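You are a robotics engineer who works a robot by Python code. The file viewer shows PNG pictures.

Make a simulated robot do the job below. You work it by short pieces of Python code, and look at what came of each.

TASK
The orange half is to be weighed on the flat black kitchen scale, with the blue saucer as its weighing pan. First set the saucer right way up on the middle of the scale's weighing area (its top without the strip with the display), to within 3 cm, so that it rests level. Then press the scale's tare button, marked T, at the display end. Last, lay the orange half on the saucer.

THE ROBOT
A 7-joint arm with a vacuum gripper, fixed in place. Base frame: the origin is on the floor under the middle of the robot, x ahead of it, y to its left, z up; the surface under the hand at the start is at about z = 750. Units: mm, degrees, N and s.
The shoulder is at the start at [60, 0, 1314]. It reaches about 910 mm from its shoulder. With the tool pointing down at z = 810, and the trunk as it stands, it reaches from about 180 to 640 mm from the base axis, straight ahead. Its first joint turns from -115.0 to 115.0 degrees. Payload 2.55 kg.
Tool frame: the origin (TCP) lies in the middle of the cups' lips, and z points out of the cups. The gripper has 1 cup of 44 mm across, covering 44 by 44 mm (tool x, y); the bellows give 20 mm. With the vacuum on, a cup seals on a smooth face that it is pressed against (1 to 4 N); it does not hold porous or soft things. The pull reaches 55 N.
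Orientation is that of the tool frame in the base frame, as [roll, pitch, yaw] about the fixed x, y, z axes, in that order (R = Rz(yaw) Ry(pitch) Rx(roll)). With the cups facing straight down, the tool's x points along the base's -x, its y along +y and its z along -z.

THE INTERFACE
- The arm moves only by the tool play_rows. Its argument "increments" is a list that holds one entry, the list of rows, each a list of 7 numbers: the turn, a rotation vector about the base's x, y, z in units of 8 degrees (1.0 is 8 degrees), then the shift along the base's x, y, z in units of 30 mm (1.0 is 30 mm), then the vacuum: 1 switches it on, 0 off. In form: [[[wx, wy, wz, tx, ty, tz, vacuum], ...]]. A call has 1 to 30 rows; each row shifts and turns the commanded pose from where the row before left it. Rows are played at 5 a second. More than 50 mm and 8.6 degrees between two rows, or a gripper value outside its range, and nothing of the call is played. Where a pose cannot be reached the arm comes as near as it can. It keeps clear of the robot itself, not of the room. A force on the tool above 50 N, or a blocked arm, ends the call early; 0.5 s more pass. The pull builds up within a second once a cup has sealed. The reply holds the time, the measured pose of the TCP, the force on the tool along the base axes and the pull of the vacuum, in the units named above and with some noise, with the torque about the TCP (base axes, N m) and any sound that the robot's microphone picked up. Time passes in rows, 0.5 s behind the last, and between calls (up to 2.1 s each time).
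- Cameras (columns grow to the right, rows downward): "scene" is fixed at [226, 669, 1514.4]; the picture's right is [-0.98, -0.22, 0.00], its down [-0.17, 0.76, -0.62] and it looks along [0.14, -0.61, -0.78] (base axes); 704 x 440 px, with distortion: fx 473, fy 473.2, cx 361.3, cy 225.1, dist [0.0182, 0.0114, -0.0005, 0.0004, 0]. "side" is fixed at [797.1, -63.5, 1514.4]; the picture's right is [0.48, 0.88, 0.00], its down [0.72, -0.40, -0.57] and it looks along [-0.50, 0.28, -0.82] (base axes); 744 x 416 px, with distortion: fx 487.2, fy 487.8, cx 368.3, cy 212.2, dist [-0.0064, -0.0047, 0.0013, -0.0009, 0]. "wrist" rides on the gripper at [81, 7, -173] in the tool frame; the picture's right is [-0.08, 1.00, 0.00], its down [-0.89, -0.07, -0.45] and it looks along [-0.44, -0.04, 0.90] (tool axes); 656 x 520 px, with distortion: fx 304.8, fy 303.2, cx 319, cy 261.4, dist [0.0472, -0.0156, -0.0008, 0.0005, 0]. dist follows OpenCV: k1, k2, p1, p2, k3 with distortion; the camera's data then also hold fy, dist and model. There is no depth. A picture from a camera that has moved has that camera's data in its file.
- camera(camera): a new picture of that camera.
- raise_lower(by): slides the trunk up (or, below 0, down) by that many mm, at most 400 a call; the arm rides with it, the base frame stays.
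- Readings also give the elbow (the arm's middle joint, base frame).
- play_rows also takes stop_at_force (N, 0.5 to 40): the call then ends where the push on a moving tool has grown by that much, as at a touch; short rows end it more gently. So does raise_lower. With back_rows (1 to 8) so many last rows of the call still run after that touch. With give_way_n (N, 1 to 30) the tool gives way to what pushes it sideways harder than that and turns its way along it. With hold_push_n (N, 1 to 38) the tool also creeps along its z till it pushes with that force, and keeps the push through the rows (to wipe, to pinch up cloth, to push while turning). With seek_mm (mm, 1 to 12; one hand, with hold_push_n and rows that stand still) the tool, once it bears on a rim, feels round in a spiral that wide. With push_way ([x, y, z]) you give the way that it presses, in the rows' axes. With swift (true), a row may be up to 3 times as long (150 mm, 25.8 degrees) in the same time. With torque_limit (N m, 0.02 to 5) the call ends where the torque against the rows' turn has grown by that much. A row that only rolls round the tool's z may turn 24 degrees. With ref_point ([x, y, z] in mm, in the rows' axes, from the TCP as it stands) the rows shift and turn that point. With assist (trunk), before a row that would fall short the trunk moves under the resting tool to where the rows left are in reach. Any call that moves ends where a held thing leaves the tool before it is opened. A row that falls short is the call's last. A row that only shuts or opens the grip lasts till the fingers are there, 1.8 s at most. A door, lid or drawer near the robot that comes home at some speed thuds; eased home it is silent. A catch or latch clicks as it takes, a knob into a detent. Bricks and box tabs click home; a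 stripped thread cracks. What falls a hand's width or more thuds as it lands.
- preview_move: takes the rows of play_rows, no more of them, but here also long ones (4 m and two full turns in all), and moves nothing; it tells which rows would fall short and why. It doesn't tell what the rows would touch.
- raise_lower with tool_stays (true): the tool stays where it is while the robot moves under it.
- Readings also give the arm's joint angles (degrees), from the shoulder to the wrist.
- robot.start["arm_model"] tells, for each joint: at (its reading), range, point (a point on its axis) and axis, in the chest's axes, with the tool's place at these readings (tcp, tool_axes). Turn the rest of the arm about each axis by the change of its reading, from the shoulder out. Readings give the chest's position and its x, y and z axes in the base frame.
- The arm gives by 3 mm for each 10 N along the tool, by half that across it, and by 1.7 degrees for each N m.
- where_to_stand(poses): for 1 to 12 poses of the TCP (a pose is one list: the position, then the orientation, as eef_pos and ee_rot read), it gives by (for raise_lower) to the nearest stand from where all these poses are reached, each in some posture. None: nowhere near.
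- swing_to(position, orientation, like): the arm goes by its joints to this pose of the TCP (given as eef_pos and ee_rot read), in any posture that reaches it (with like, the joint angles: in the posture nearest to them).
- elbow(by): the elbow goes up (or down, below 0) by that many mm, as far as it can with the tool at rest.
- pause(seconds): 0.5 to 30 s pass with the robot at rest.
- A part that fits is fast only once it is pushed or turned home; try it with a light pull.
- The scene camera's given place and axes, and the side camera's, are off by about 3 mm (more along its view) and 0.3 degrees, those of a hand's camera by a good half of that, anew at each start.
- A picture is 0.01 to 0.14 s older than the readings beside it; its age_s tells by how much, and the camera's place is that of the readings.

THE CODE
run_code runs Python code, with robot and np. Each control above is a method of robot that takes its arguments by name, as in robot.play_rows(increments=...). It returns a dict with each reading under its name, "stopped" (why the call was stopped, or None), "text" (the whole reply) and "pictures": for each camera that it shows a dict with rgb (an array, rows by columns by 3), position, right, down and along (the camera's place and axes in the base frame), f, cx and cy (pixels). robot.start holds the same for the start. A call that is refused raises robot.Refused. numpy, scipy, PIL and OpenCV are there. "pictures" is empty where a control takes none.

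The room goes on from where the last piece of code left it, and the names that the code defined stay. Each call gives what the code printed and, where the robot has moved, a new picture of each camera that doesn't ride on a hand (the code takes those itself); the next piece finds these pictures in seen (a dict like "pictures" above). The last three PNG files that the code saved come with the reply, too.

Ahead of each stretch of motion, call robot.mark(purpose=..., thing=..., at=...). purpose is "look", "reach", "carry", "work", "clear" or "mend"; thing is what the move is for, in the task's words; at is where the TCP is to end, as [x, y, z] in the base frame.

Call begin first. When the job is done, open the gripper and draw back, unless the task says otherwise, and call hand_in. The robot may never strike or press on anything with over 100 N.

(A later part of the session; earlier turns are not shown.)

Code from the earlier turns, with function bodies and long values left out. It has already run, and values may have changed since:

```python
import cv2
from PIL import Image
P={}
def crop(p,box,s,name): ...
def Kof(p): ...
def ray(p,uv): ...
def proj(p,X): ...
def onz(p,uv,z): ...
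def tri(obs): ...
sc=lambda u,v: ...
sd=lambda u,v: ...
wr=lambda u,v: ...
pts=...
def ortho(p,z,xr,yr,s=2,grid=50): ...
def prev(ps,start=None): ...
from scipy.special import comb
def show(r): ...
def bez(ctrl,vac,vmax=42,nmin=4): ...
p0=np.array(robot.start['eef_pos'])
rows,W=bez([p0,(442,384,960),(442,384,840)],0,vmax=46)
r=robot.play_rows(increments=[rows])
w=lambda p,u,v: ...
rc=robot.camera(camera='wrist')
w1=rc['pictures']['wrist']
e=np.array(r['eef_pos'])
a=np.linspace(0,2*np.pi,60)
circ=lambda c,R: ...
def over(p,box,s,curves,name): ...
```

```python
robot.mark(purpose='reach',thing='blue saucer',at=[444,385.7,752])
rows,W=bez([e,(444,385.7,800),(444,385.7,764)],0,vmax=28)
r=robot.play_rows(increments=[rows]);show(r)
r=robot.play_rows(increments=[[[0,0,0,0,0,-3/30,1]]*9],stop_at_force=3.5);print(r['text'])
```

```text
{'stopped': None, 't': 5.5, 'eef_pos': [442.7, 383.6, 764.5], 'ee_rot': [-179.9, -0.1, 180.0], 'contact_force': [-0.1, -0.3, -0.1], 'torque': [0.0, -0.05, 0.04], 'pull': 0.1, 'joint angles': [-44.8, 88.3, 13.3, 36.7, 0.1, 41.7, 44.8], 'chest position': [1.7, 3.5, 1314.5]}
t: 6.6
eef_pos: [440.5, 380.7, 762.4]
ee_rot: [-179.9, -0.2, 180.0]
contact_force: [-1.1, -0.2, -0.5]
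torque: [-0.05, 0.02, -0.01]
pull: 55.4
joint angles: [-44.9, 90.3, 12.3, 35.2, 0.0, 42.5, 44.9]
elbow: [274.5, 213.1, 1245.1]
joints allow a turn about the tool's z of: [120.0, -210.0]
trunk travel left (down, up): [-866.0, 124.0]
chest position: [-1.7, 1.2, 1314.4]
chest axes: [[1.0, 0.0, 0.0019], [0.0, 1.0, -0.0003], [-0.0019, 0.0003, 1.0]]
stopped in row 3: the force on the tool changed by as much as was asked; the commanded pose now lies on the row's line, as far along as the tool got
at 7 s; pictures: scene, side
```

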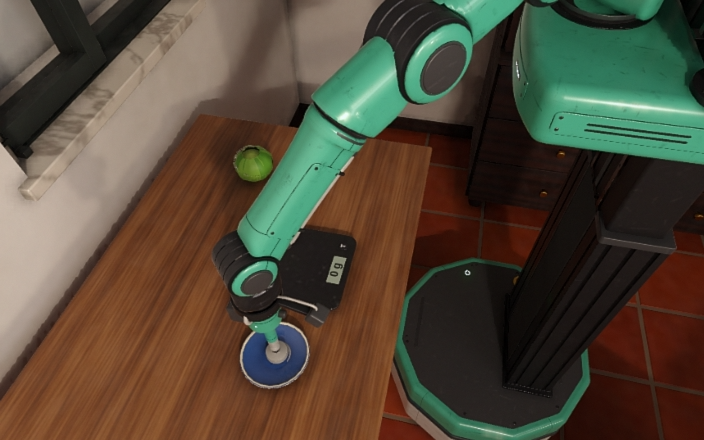

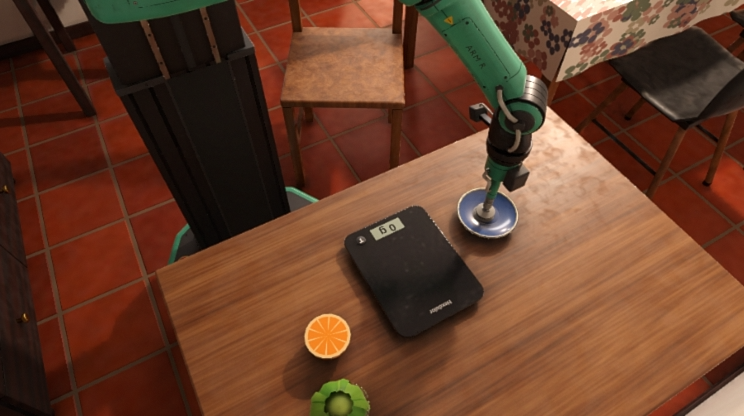

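```python
Q={c:robot.camera(camera=c)['pictures'][c] for c in ['scene','side','wrist']}
print(Q['wrist']['position'],w1['position'],e)
crop(Q['wrist'],(200,130,450,380),4,'a.png')
crop(Q['scene'],(230,305,320,395),9,'b.png')
crop(Q['side'],(445,160,535,250),9,'c.png')
```

```text
[360.7 389.6 934. ] [ 362.5  393.3 1011.9] [442.7 385.8 837.9]
at 7 s; pictures: a.png, b.png, c.png
```

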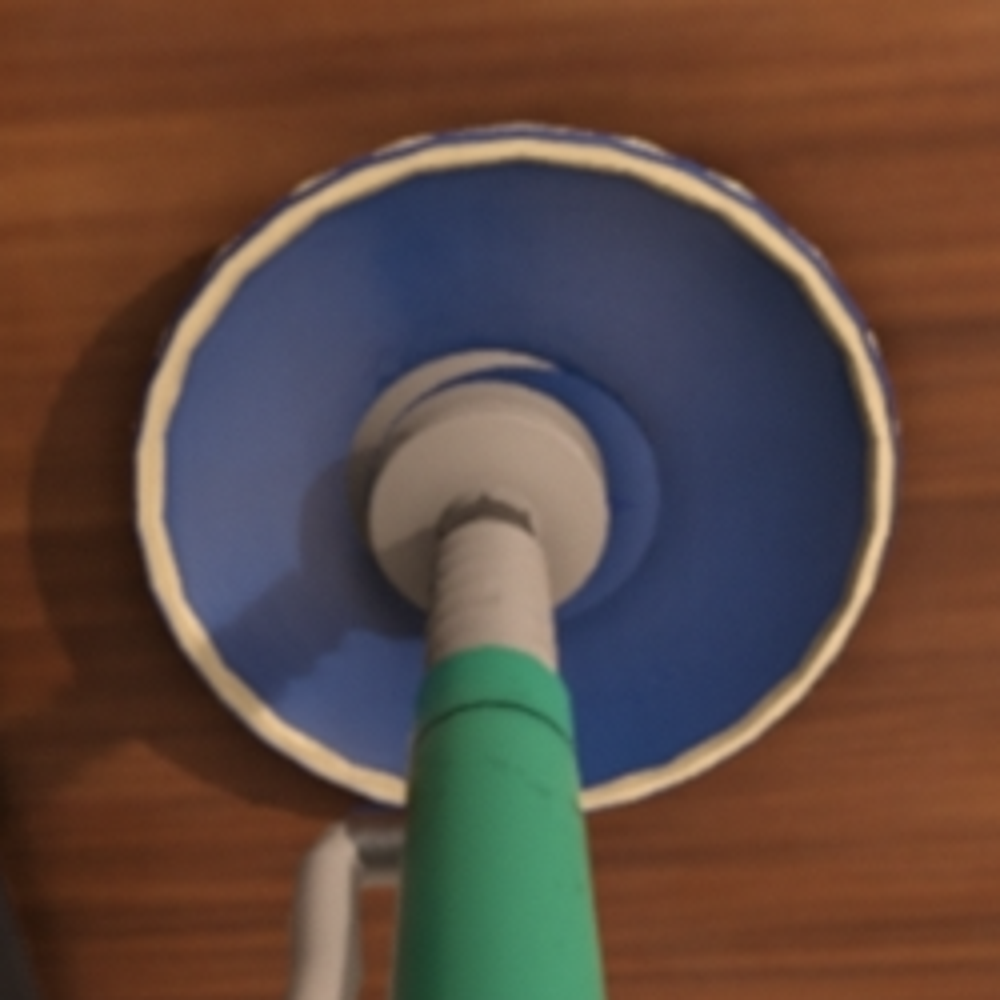

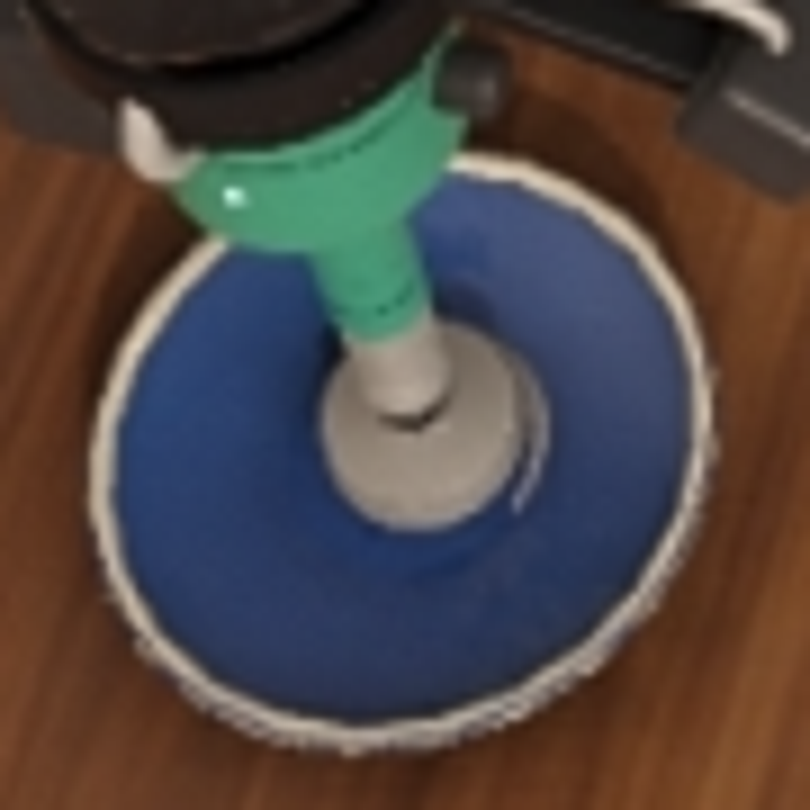

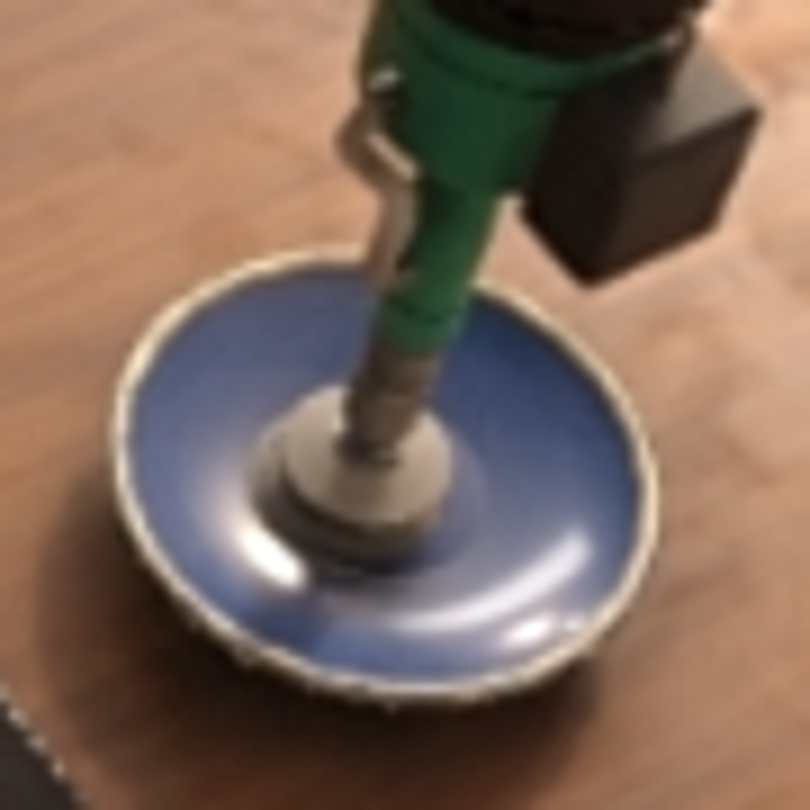

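```python
robot.mark(purpose='carry',thing='blue saucer',at=[489,199,770])
cur=np.array([442,383,760.5])
rows,W=bez([cur,(442,383,850),(489,199,860),(489,199,784)],1,vmax=34)
r=robot.play_rows(increments=[rows]);show(r)
if r['stopped'] is None and r['pull']>30:
    r=robot.play_rows(increments=[[[0,0,0,0,0,-2.5/30,1]]*11],stop_at_force=3);print(r['text'])
Q={c:robot.camera(camera=c)['pictures'][c] for c in ['scene','side','wrist']}
crop(Q['wrist'],(0,0,656,520),2,'a.png')
crop(Q['scene'],(215,195,365,320),7,'b.png')
crop(Q['side'],(335,195,495,345),6,'c.png')
```

```text
{'stopped': None, 't': 10.1, 'eef_pos': [488.2, 199.1, 785.9], 'ee_rot': [-179.9, 0.2, -180.0], 'contact_force': [-0.4, -0.4, -1.6], 'torque': [-0.01, 0.01, -0.03], 'pull': 54.4, 'joint angles': [-24.8, 67.9, 27.3, 57.8, -0.3, 26.9, 25.1], 'chest position': [-2.0, 1.6, 1314.4]}
t: 12.1
eef_pos: [489.1, 198.4, 772.5]
ee_rot: [-179.9, 0.2, -180.0]
contact_force: [-0.4, 0.6, -0.8]
torque: [0.0, 0.0, 0.05]
pull: 54.6
joint angles: [-24.7, 70.5, 26.8, 55.9, -0.3, 26.7, 25.0]
elbow: [332.4, 122.3, 1311.0]
joints allow a turn about the tool's z of: [140.0, -190.0]
trunk travel left (down, up): [-866.0, 124.0]
chest position: [-1.9, 1.6, 1314.3]
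chest axes: [[1.0, 0.0, 0.0021], [0.0, 1.0, -0.0006], [-0.0021, 0.0006, 1.0]]
stopped in row 7: the force on the tool changed by as much as was asked; the commanded pose now lies on the row's line, as far along as the tool got
at 12 s; pictures: scene, side, a.png, b.png, c.png
```

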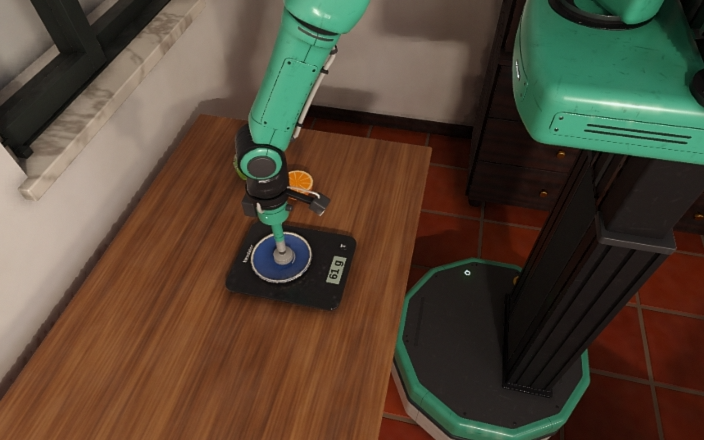

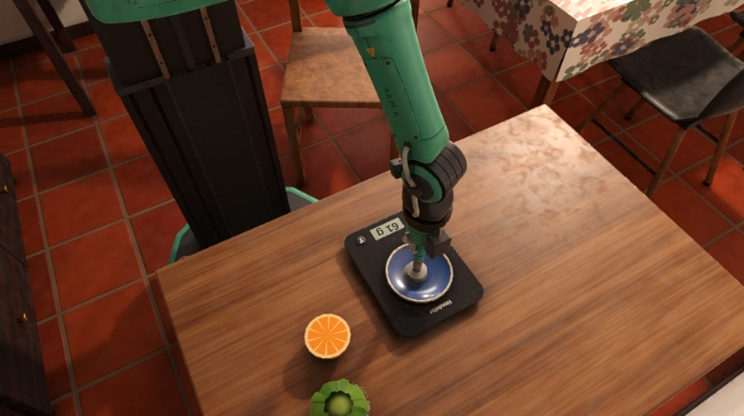

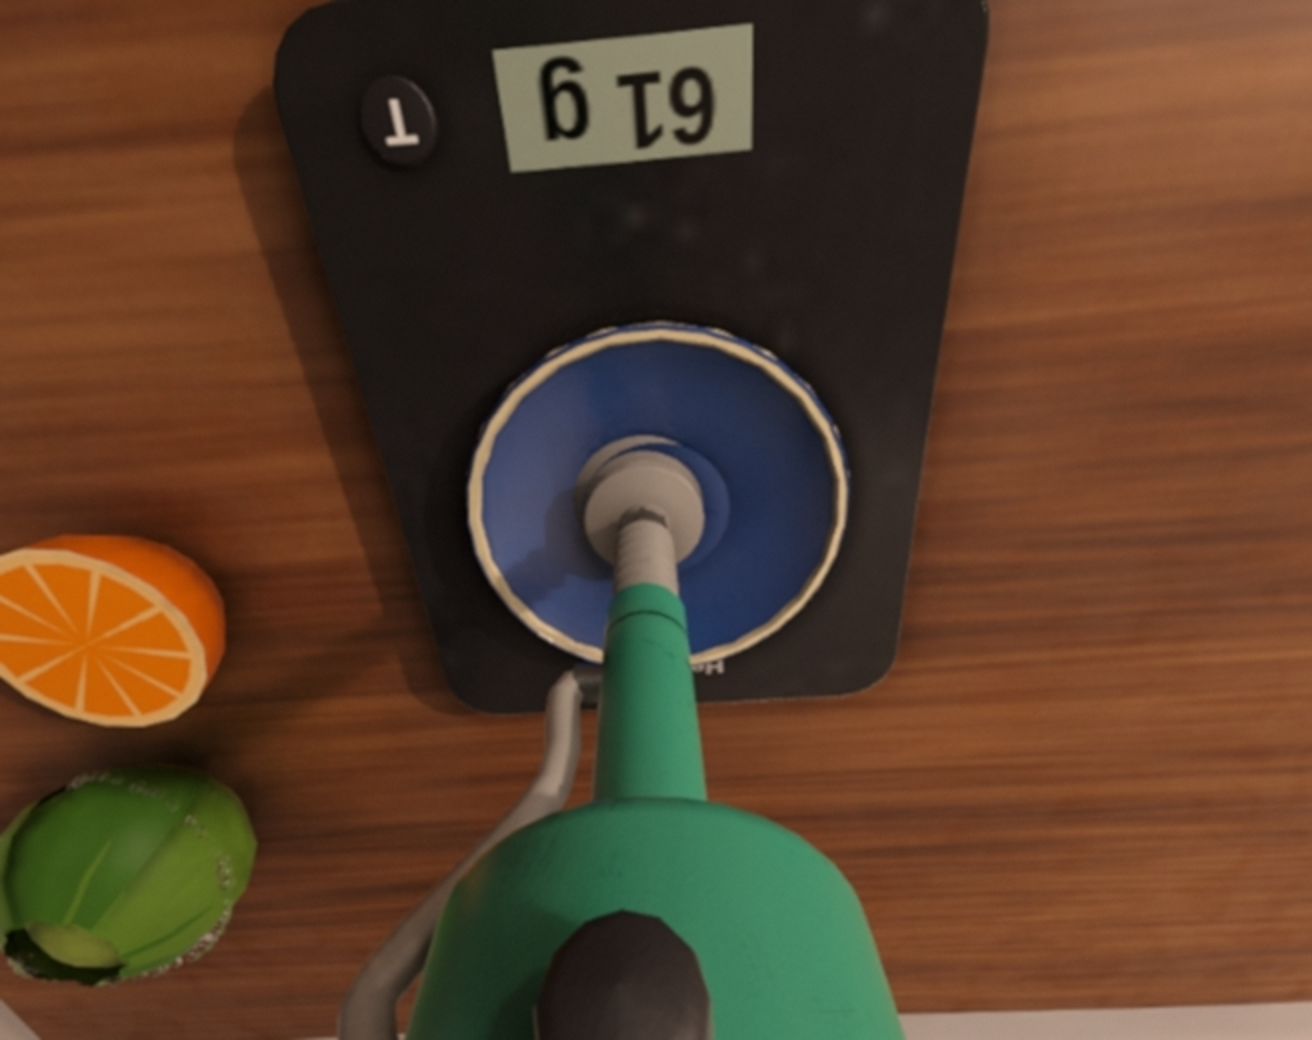

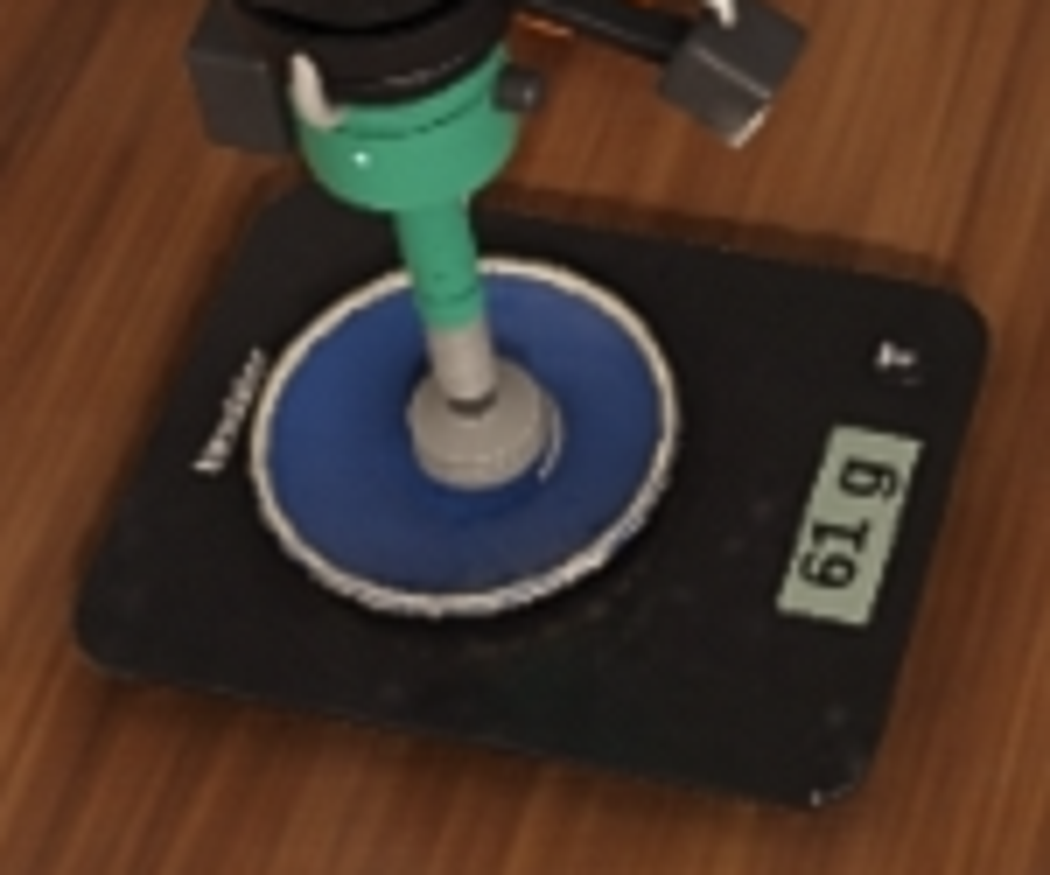

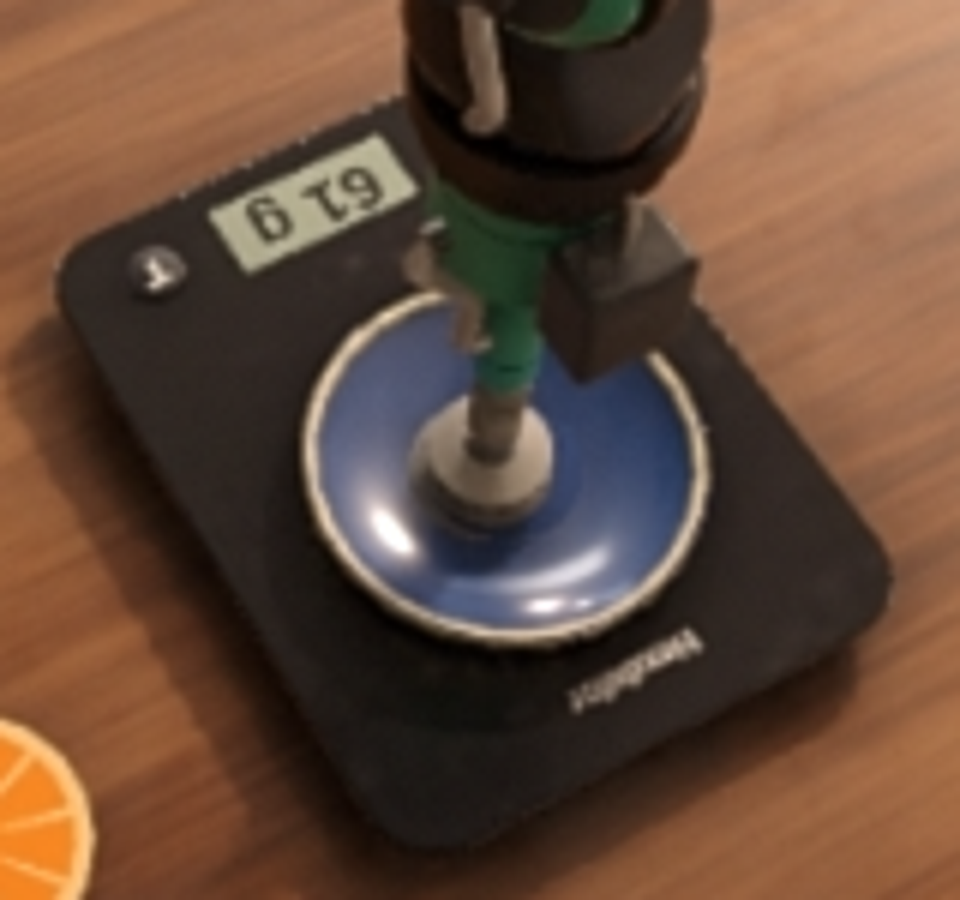

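```python
w2=Q['wrist']
print('T',tri([w(w2,399,120),pts['T'][2]]),tri([w(w2,399,120)]+pts['T']),onz(*w(w2,399,120),769),onz(*w(w2,362,120),769),onz(*w(w2,435,120),769))
print('orange',tri([w(w2,86,645),pts['orange'][2]]),tri([w(w2,86,645)]+pts['orange']))
robot.mark(purpose='clear',thing='blue saucer',at=[489,198.5,785])
r=robot.play_rows(increments=[[[0,0,0,0,0,0,0]]*2+[[0,0,0,0,0,4/30,0],[0,0,0,0,0,8.5/30,0]]]);show(r)
if r['pull']<3:
    robot.mark(purpose='reach',thing='tare button T',at=[374,139,782])
    rows,W=bez([(489,198.5,785),(489,198.5,840),(374,139,850),(374,139,782)],0,vmax=32)
    r=robot.play_rows(increments=[rows]);show(r)
Q={c:robot.camera(camera=c)['pictures'][c] for c in ['scene','side','wrist']}
crop(Q['wrist'],(0,0,656,520),2,'a.png')
crop(Q['scene'],(215,195,375,320),7,'b.png')
crop(Q['side'],(325,195,495,345),6,'c.png')
```

```text
T (array([381.8, 150.3, 764.4]), [0.2, 0.2]) (array([381.6, 148.7, 768. ]), [2.6, 4.0, 2.0, 0.3]) [382.60287338 151.69219437 769.        ] [382.02540391 143.03522613 769.        ] [383.17683476 160.13334441 769.        ]
orange (array([518.6,  17.3, 779.5]), [0.3, 0.3]) (array([518. ,  16. , 780.2]), [1.6, 3.7, 1.8, 1.1])
{'stopped': None, 't': 14.3, 'eef_pos': [489.8, 197.4, 783.4], 'ee_rot': [-179.7, -0.2, -180.0], 'contact_force': [0.8, -0.1, 0.1], 'torque': [-0.02, 0.0, -0.01], 'pull': 0.0, 'joint angles': [-24.7, 67.4, 27.5, 58.4, -0.2, 26.9, 24.9], 'chest position': [1.5, 2.7, 1314.8]}
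{'stopped': None, 't': 16.5, 'eef_pos': [372.1, 138.6, 781.9], 'ee_rot': [-179.9, 0.0, -180.0], 'contact_force': [0.6, -0.3, 0.7], 'torque': [0.03, -0.02, -0.01], 'pull': 0.1, 'joint angles': [-23.8, 50.7, 42.9, 81.2, -1.3, 5.2, 25.2], 'chest position': [1.1, 2.5, 1314.8]}
at 17 s; pictures: scene, side, a.png, b.png, c.png
```

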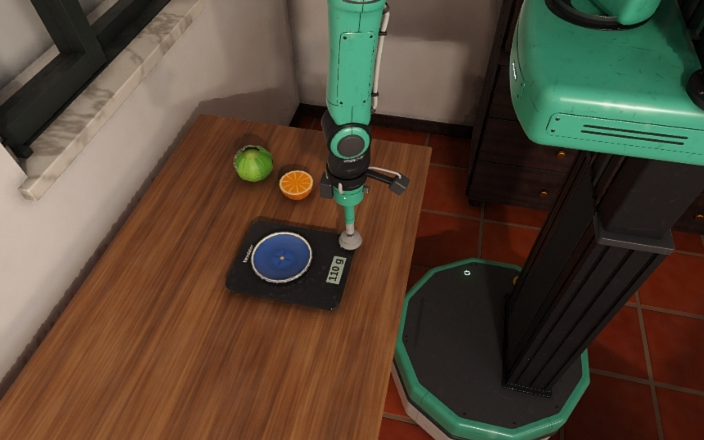

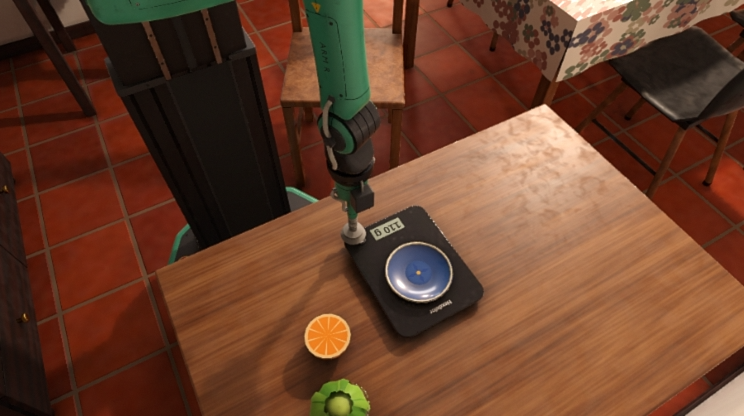

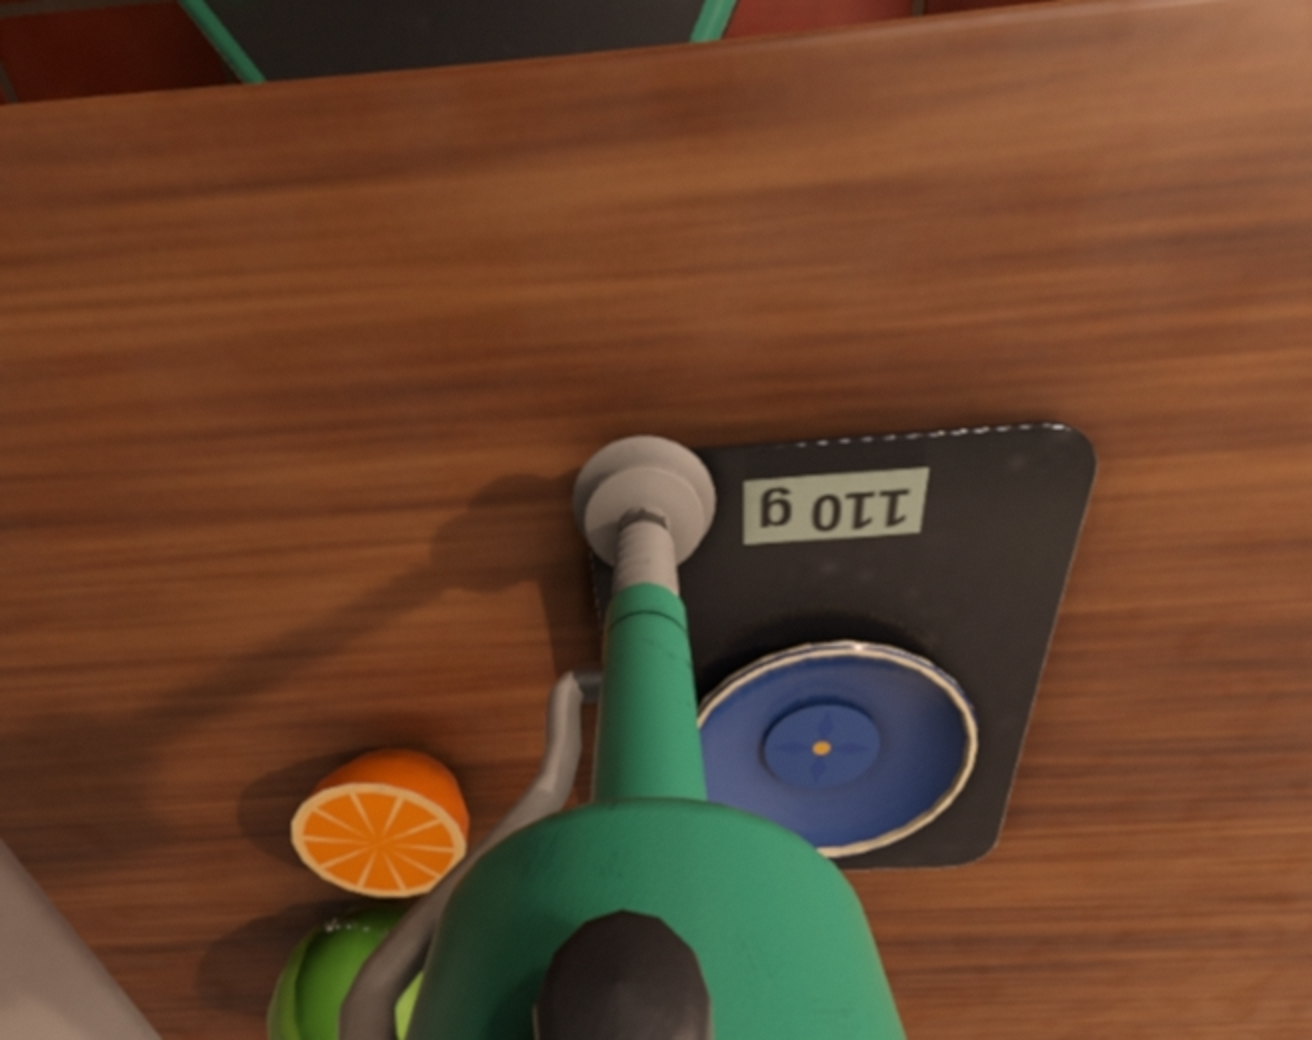

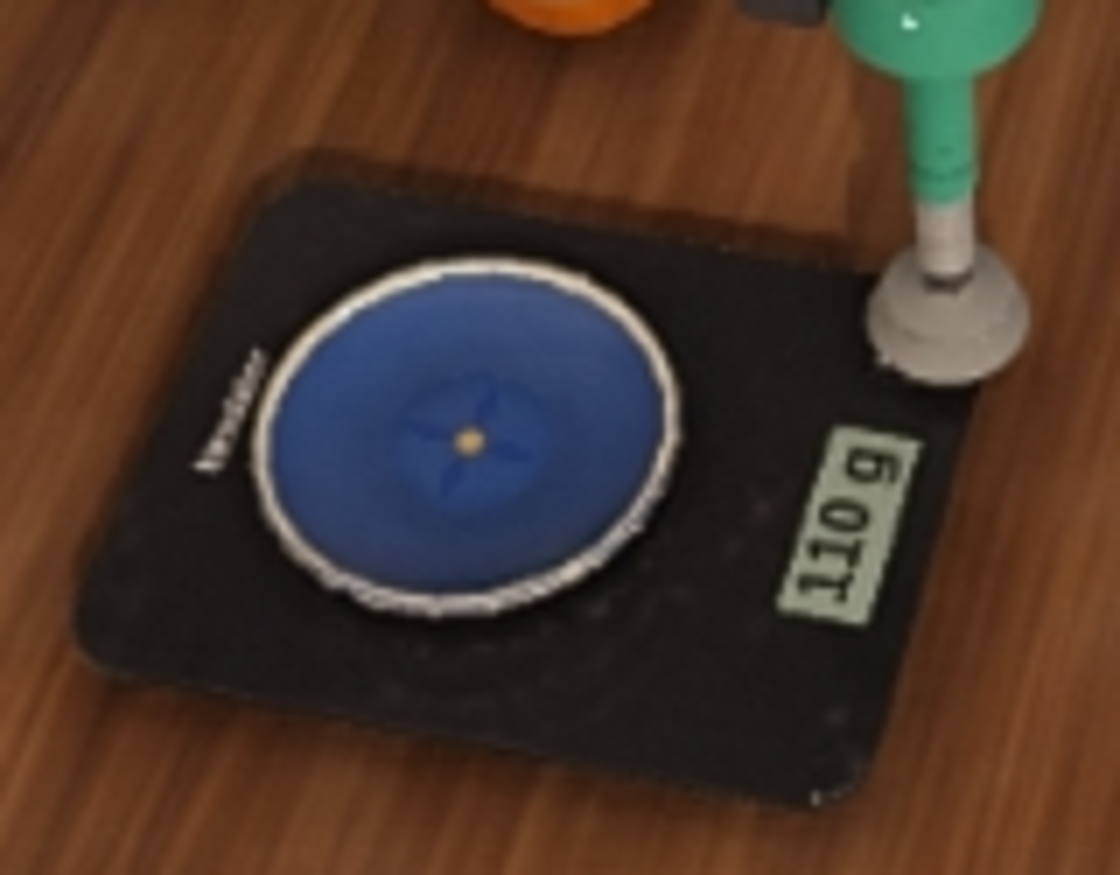

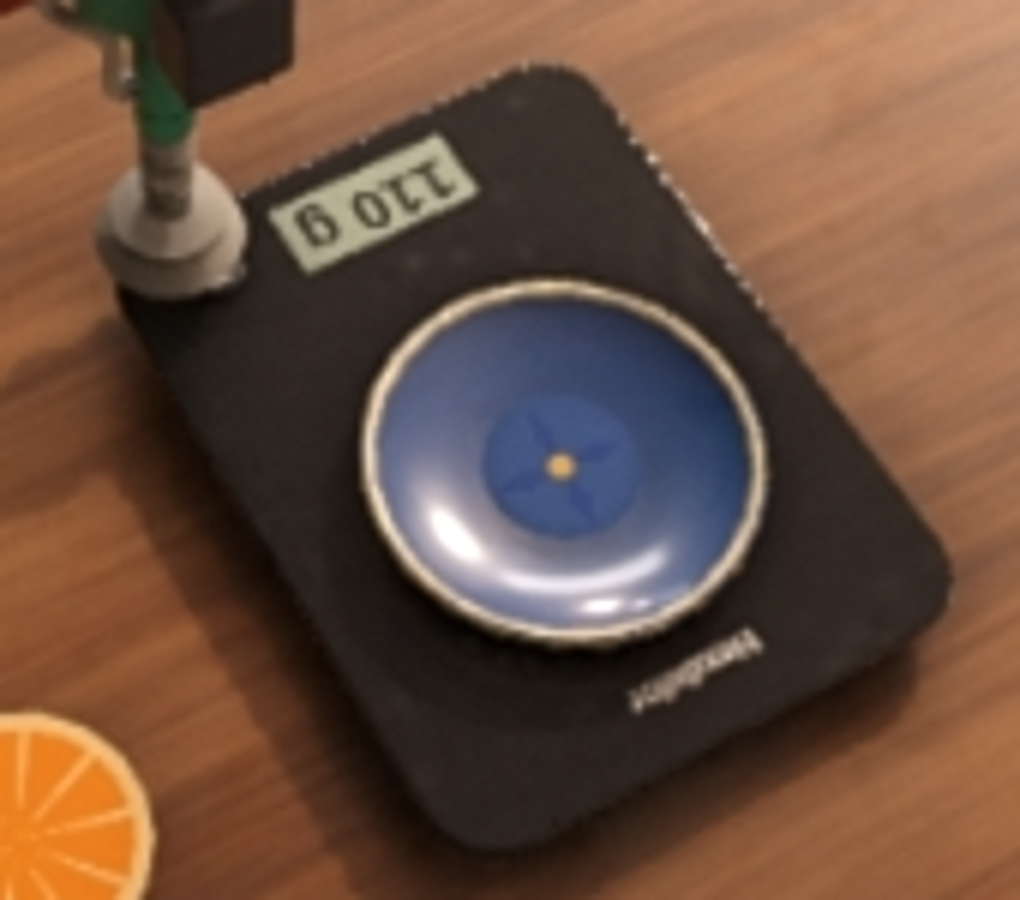

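```python
w3=Q['wrist']
S=tri([w(w3,822,748),(Q['scene'],(215+470/7-.5,195+441/7-.5)),(Q['side'],(325+561/6-.5,195+466/6-.5))]);print('saucer',S)
print('orange',tri([w(w2,86,645),w(w3,377,843),pts['orange'][2]]))
robot.mark(purpose='work',thing='tare button T',at=[375,141,766])
rows=[[0,0,0,1.3/30,1/30,-3.5/30,0]]*2+[[0,0,0,0,0,-2.5/30,0]]*12+[[0,0,0,0,0,10/30,0]]*2
r=robot.play_rows(increments=[rows],stop_at_force=7,back_rows=2);print(r['text'])
Q={c:robot.camera(camera=c)['pictures'][c] for c in ['scene','side','wrist']}
crop(Q['wrist'],(0,0,656,520),2,'a.png')
```

```text
saucer (array([488.4, 202.4, 771.4]), [1.8, 3.4, 2.9])
orange (array([518.4,  17.1, 780.5]), [0.9, 1.0, 0.5])
t: 20.6
eef_pos: [375.9, 139.7, 764.5]
ee_rot: [-179.9, 0.0, -180.0]
contact_force: [0.5, 0.2, 0.8]
torque: [-0.02, -0.02, 0.02]
pull: 0.0
joint angles: [-23.9, 54.8, 42.2, 77.5, -1.4, 5.5, 25.2]
elbow: [316.7, 114.6, 1348.5]
joints allow a turn about the tool's z of: [150.0, -360.0]
trunk travel left (down, up): [-866.0, 124.0]
chest position: [1.1, 2.5, 1314.8]
chest axes: [[1.0, -0.0001, -0.0009], [0.0, 1.0, -0.0019], [0.0009, 0.0019, 1.0]]
at 21 s; pictures: scene, side, a.png
```

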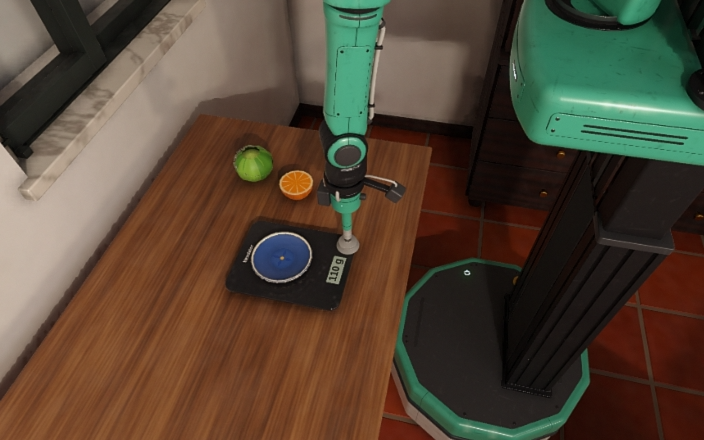

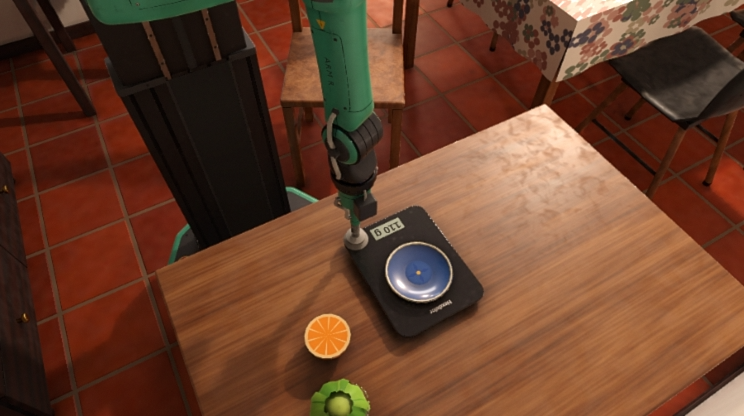

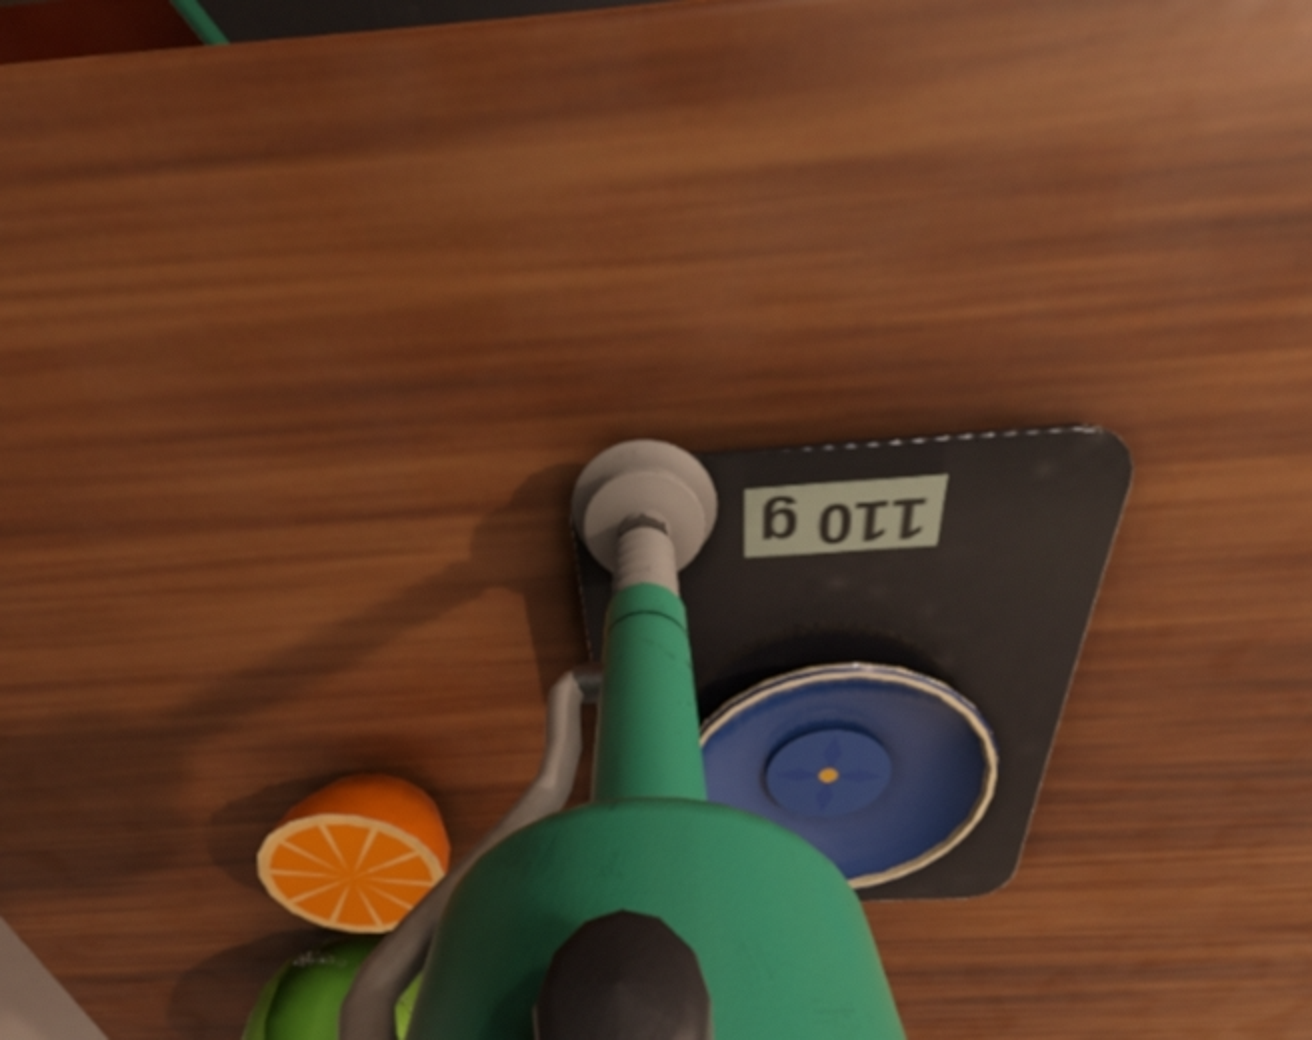

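```python
print(r)if False else None
Q={c:robot.camera(camera=c)['pictures'][c] for c in ['scene','side','wrist']}
a1=Image.fromarray(w3['rgb']).crop((270,200,480,310)).resize((1260,660),Image.BICUBIC)
a2=Image.fromarray(Q['wrist']['rgb']).crop((270,200,480,310)).resize((1260,660),Image.BICUBIC)
Image.fromarray(np.vstack([a1,a2])).save('a.png')
crop(Q['scene'],(310,205,380,295),9,'b.png')
crop(Q['side'],(330,200,420,270),10,'c.png')
```

```text
at 21 s; pictures: a.png, b.png, c.png
```

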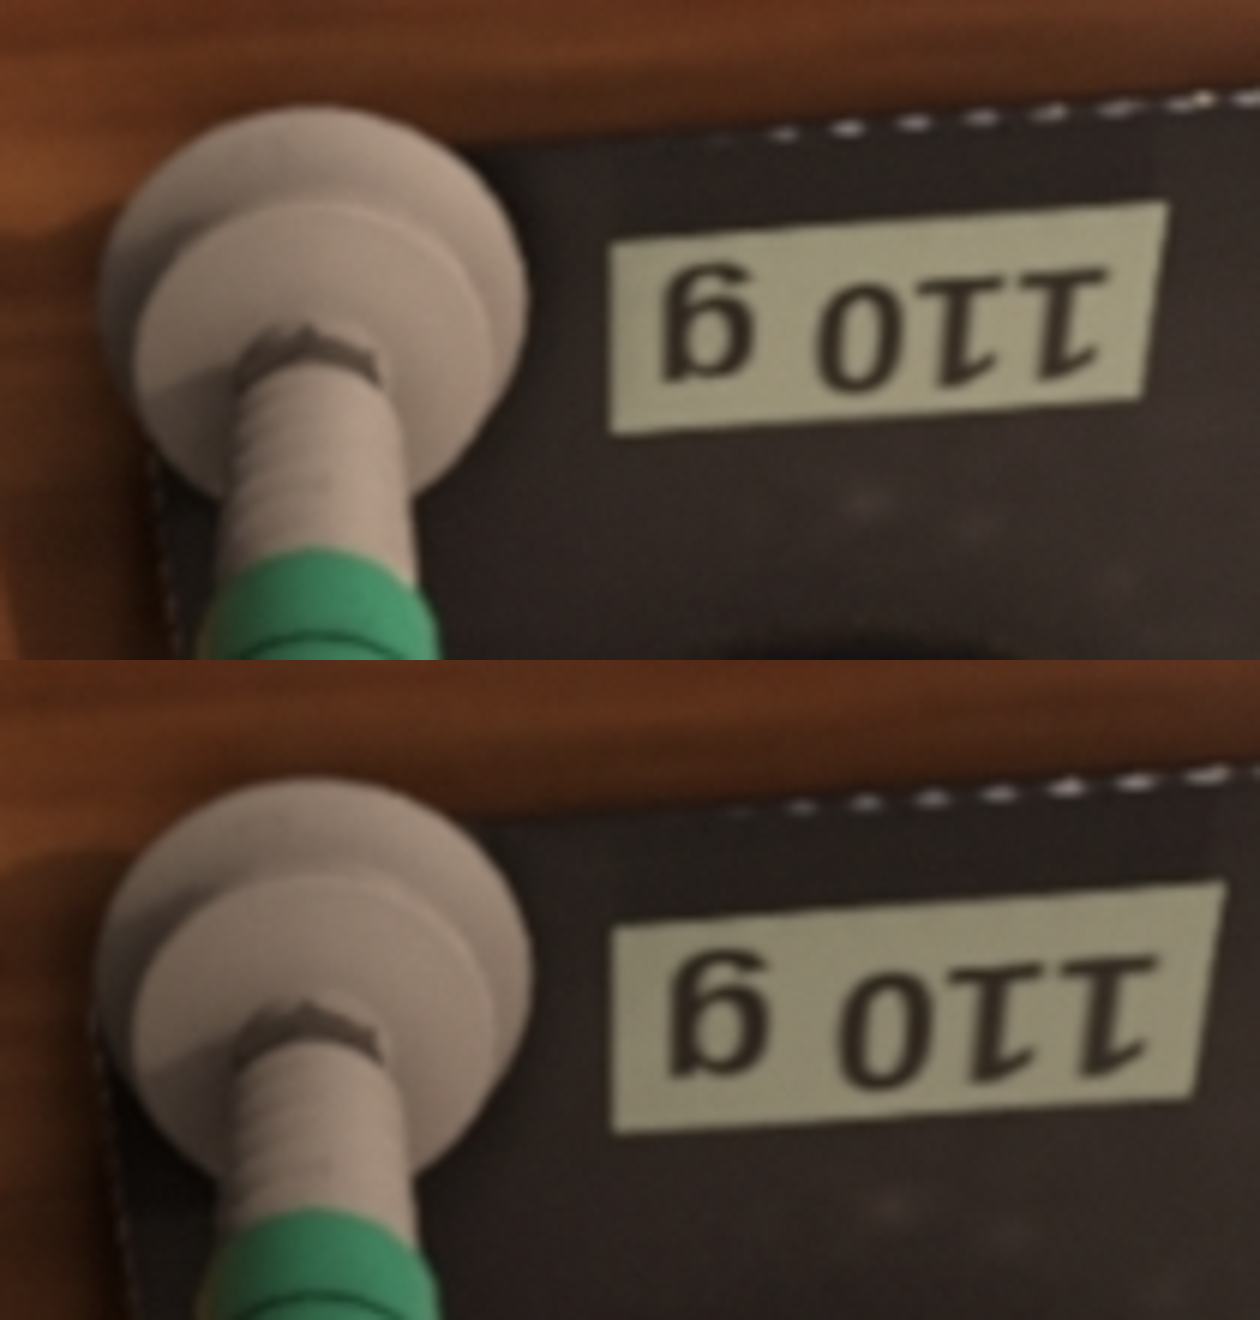

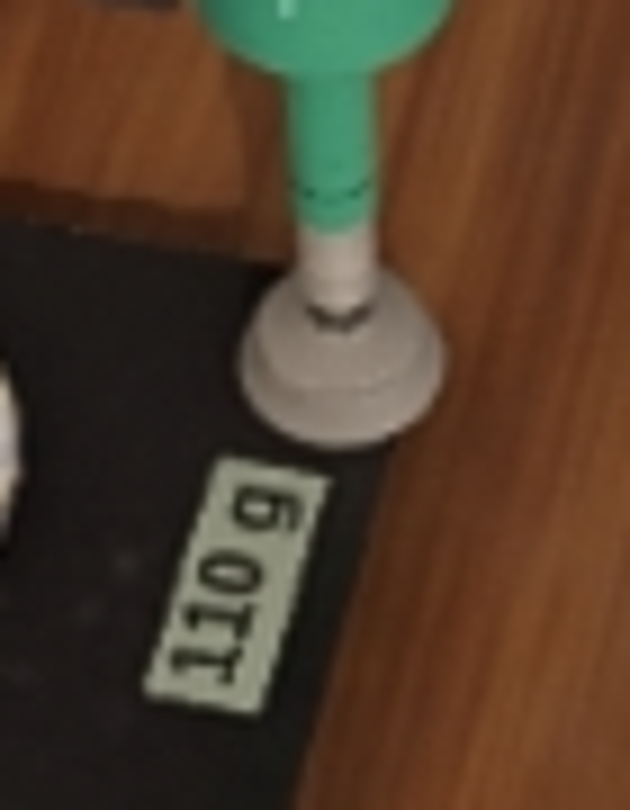

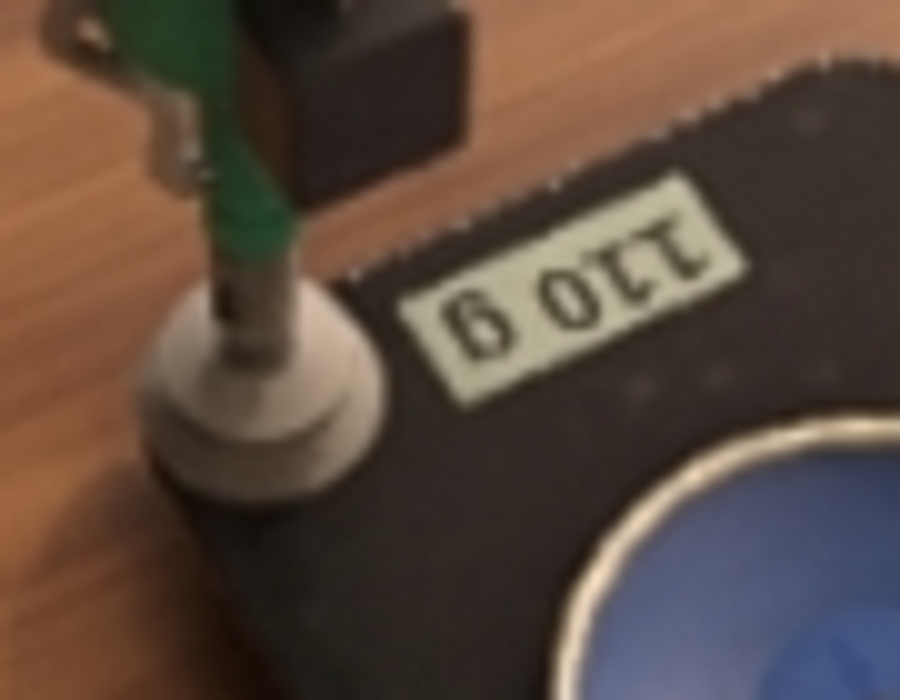

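```python
from scipy.optimize import least_squares, minimize
from scipy.ndimage import map_coordinates
def fitlip(p,z,c0,a0,a1):
    g=p['rgb'].astype(float)[...,2]
    th=np.radians(np.linspace(a0,a1,40));rr=np.arange(18,27,.1);E=[]
    for t in th:
        X=np.c_[c0[0]+rr*np.cos(t),c0[1]+rr*np.sin(t),np.full(rr.size,z)]
        uv=proj(p,X);v=map_coordinates(g,[uv[:,1],uv[:,0]],order=3)
        E.append(X[np.argmin(np.gradient(v))])
    E=np.array(E)
    f=least_squares(lambda q:np.hypot(E[:,0]-q[0],E[:,1]-q[1])-q[2],[*c0,22],loss='soft_l1',f_scale=.3)
    return f.x,np.std(f.fun),proj(p,[f.x[0],f.x[1],z])[0]
ims=[ortho(Q[c],768,(340,420),(100,200),6,20) for c in Q]
ims0=[ortho(P[c],768,(340,420),(100,200),6,20) for c in Q]
Image.fromarray(np.vstack([np.hstack(ims),np.hstack(ims0)])).save('a.png')
A=fitlip(Q['scene'],768,(372,138),0,200);B=fitlip(Q['side'],768,(377,140),-130,80);C=fitlip(Q['wrist'],768,(375,142),80,280)
print(A,B,C,sep='\n')
print(tri([(Q['scene'],A[2]),(Q['side'],B[2])]),tri([(Q['scene'],A[2]),(Q['side'],B[2]),(Q['wrist'],C[2])]))
print(w2['position'],w3['position'],Q['wrist']['position'])
```

```text
(array([371.31542172, 140.84392011,  22.14724777]), np.float64(0.19671785648513843), array([347.47791698, 244.74171621]))
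(array([376.6736076 , 140.59506217,  23.88091367]), np.float64(0.9421128703859077), array([354.73687414, 238.29968354]))
(array([374.21970581, 142.8918013 ,  22.08683404]), np.float64(0.7978845260702003), array([321.80875856, 253.72781136]))
(array([373.3, 140.4, 765.1]), [2.0, 2.0]) (array([373.9, 141.4, 766.4]), [2.7, 1.7, 1.7])
[406.4 206.8 943.4] [290.4 146.7 954.6] [295.5 148.3 937.3]
at 21 s; pictures: a.png
```

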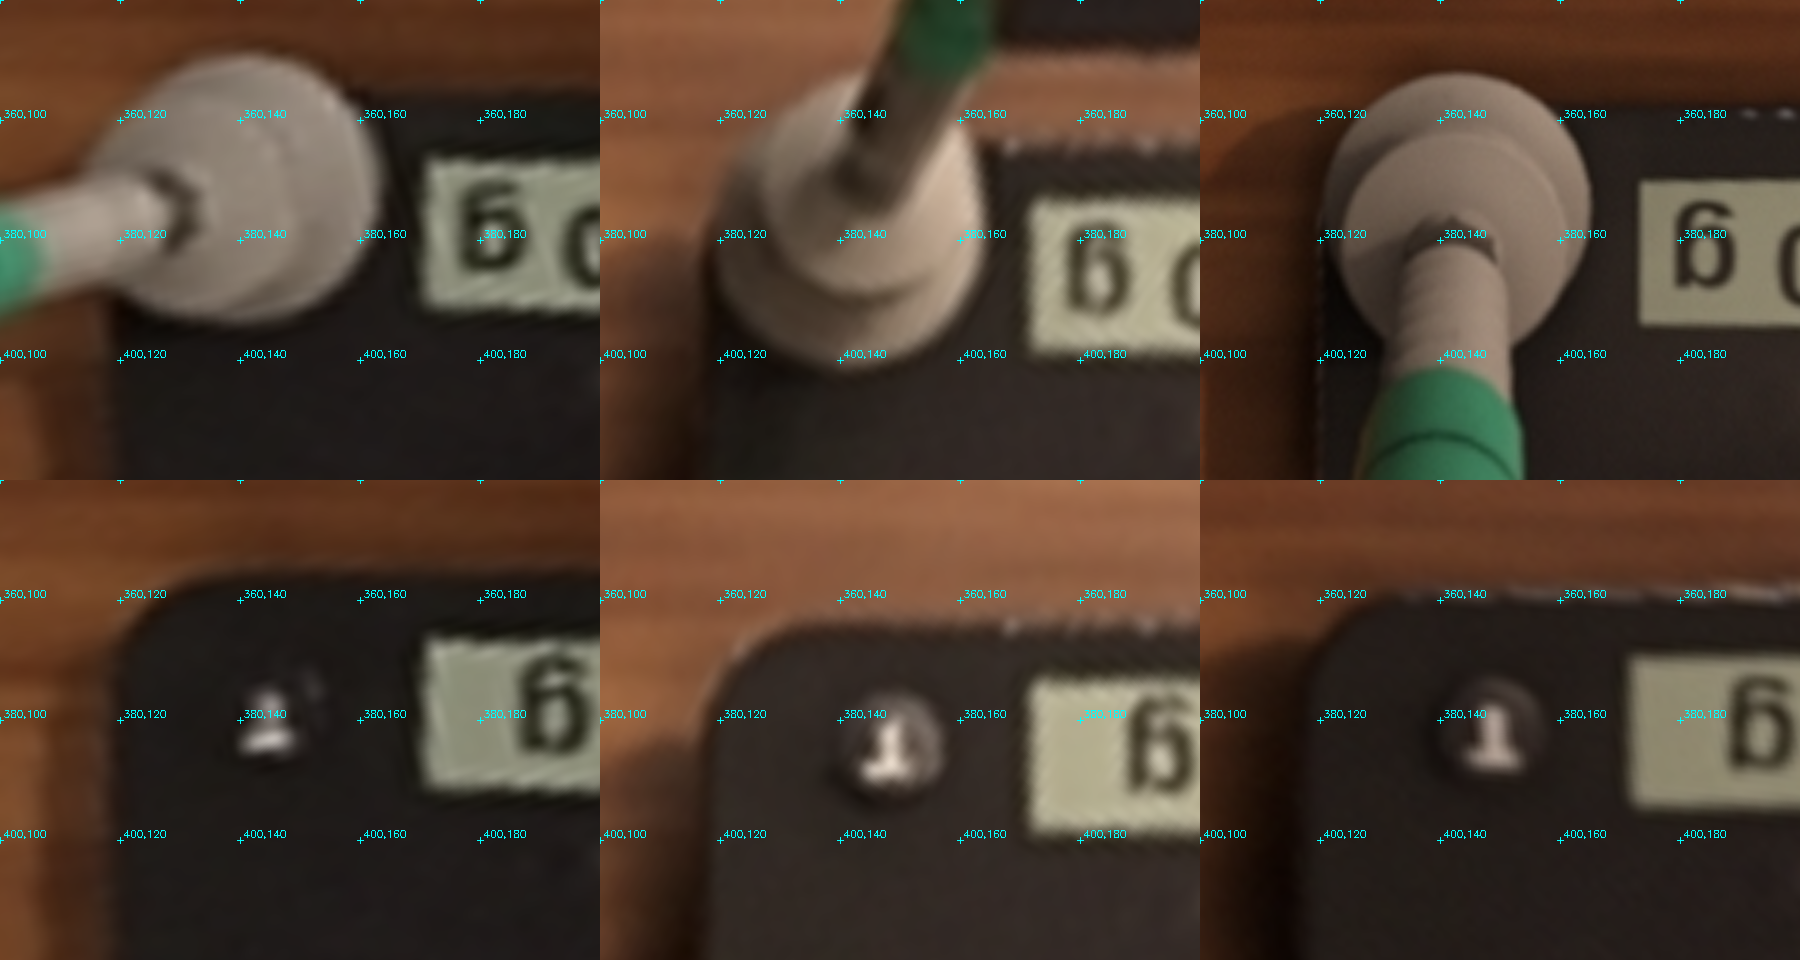

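```python
robot.mark(purpose='mend',thing='tare button T',at=[378,165.5,780])
rows=[[0,0,0,*(np.array(d)/30),0] for d in [(0,0,7),(0,1,7),(.6,9,3),(.9,11,0),(.4,4.8,-1.5)]]
r=robot.play_rows(increments=[rows]);print(r['text'])
Q={c:robot.camera(camera=c)['pictures'][c] for c in ['scene','side','wrist']}
ims=[ortho(Q[c],768,(340,420),(120,240),5,20) for c in Q]
Image.fromarray(np.hstack(ims)).save('a.png')
```

```text
t: 21.9
eef_pos: [376.0, 167.3, 780.4]
ee_rot: [-179.8, -0.1, -180.0]
contact_force: [-0.5, 0.5, 0.9]
torque: [0.02, 0.0, 0.0]
pull: 0.1
joint angles: [-27.9, 52.7, 41.3, 78.2, -1.2, 7.8, 29.1]
elbow: [303.6, 129.3, 1360.8]
joints allow a turn about the tool's z of: [140.0, -200.0]
trunk travel left (down, up): [-866.0, 124.0]
chest position: [1.1, 2.8, 1314.8]
chest axes: [[1.0, 0.0, -0.0009], [0.0, 1.0, -0.0021], [0.0009, 0.0021, 1.0]]
at 22 s; pictures: scene, side, a.png
```

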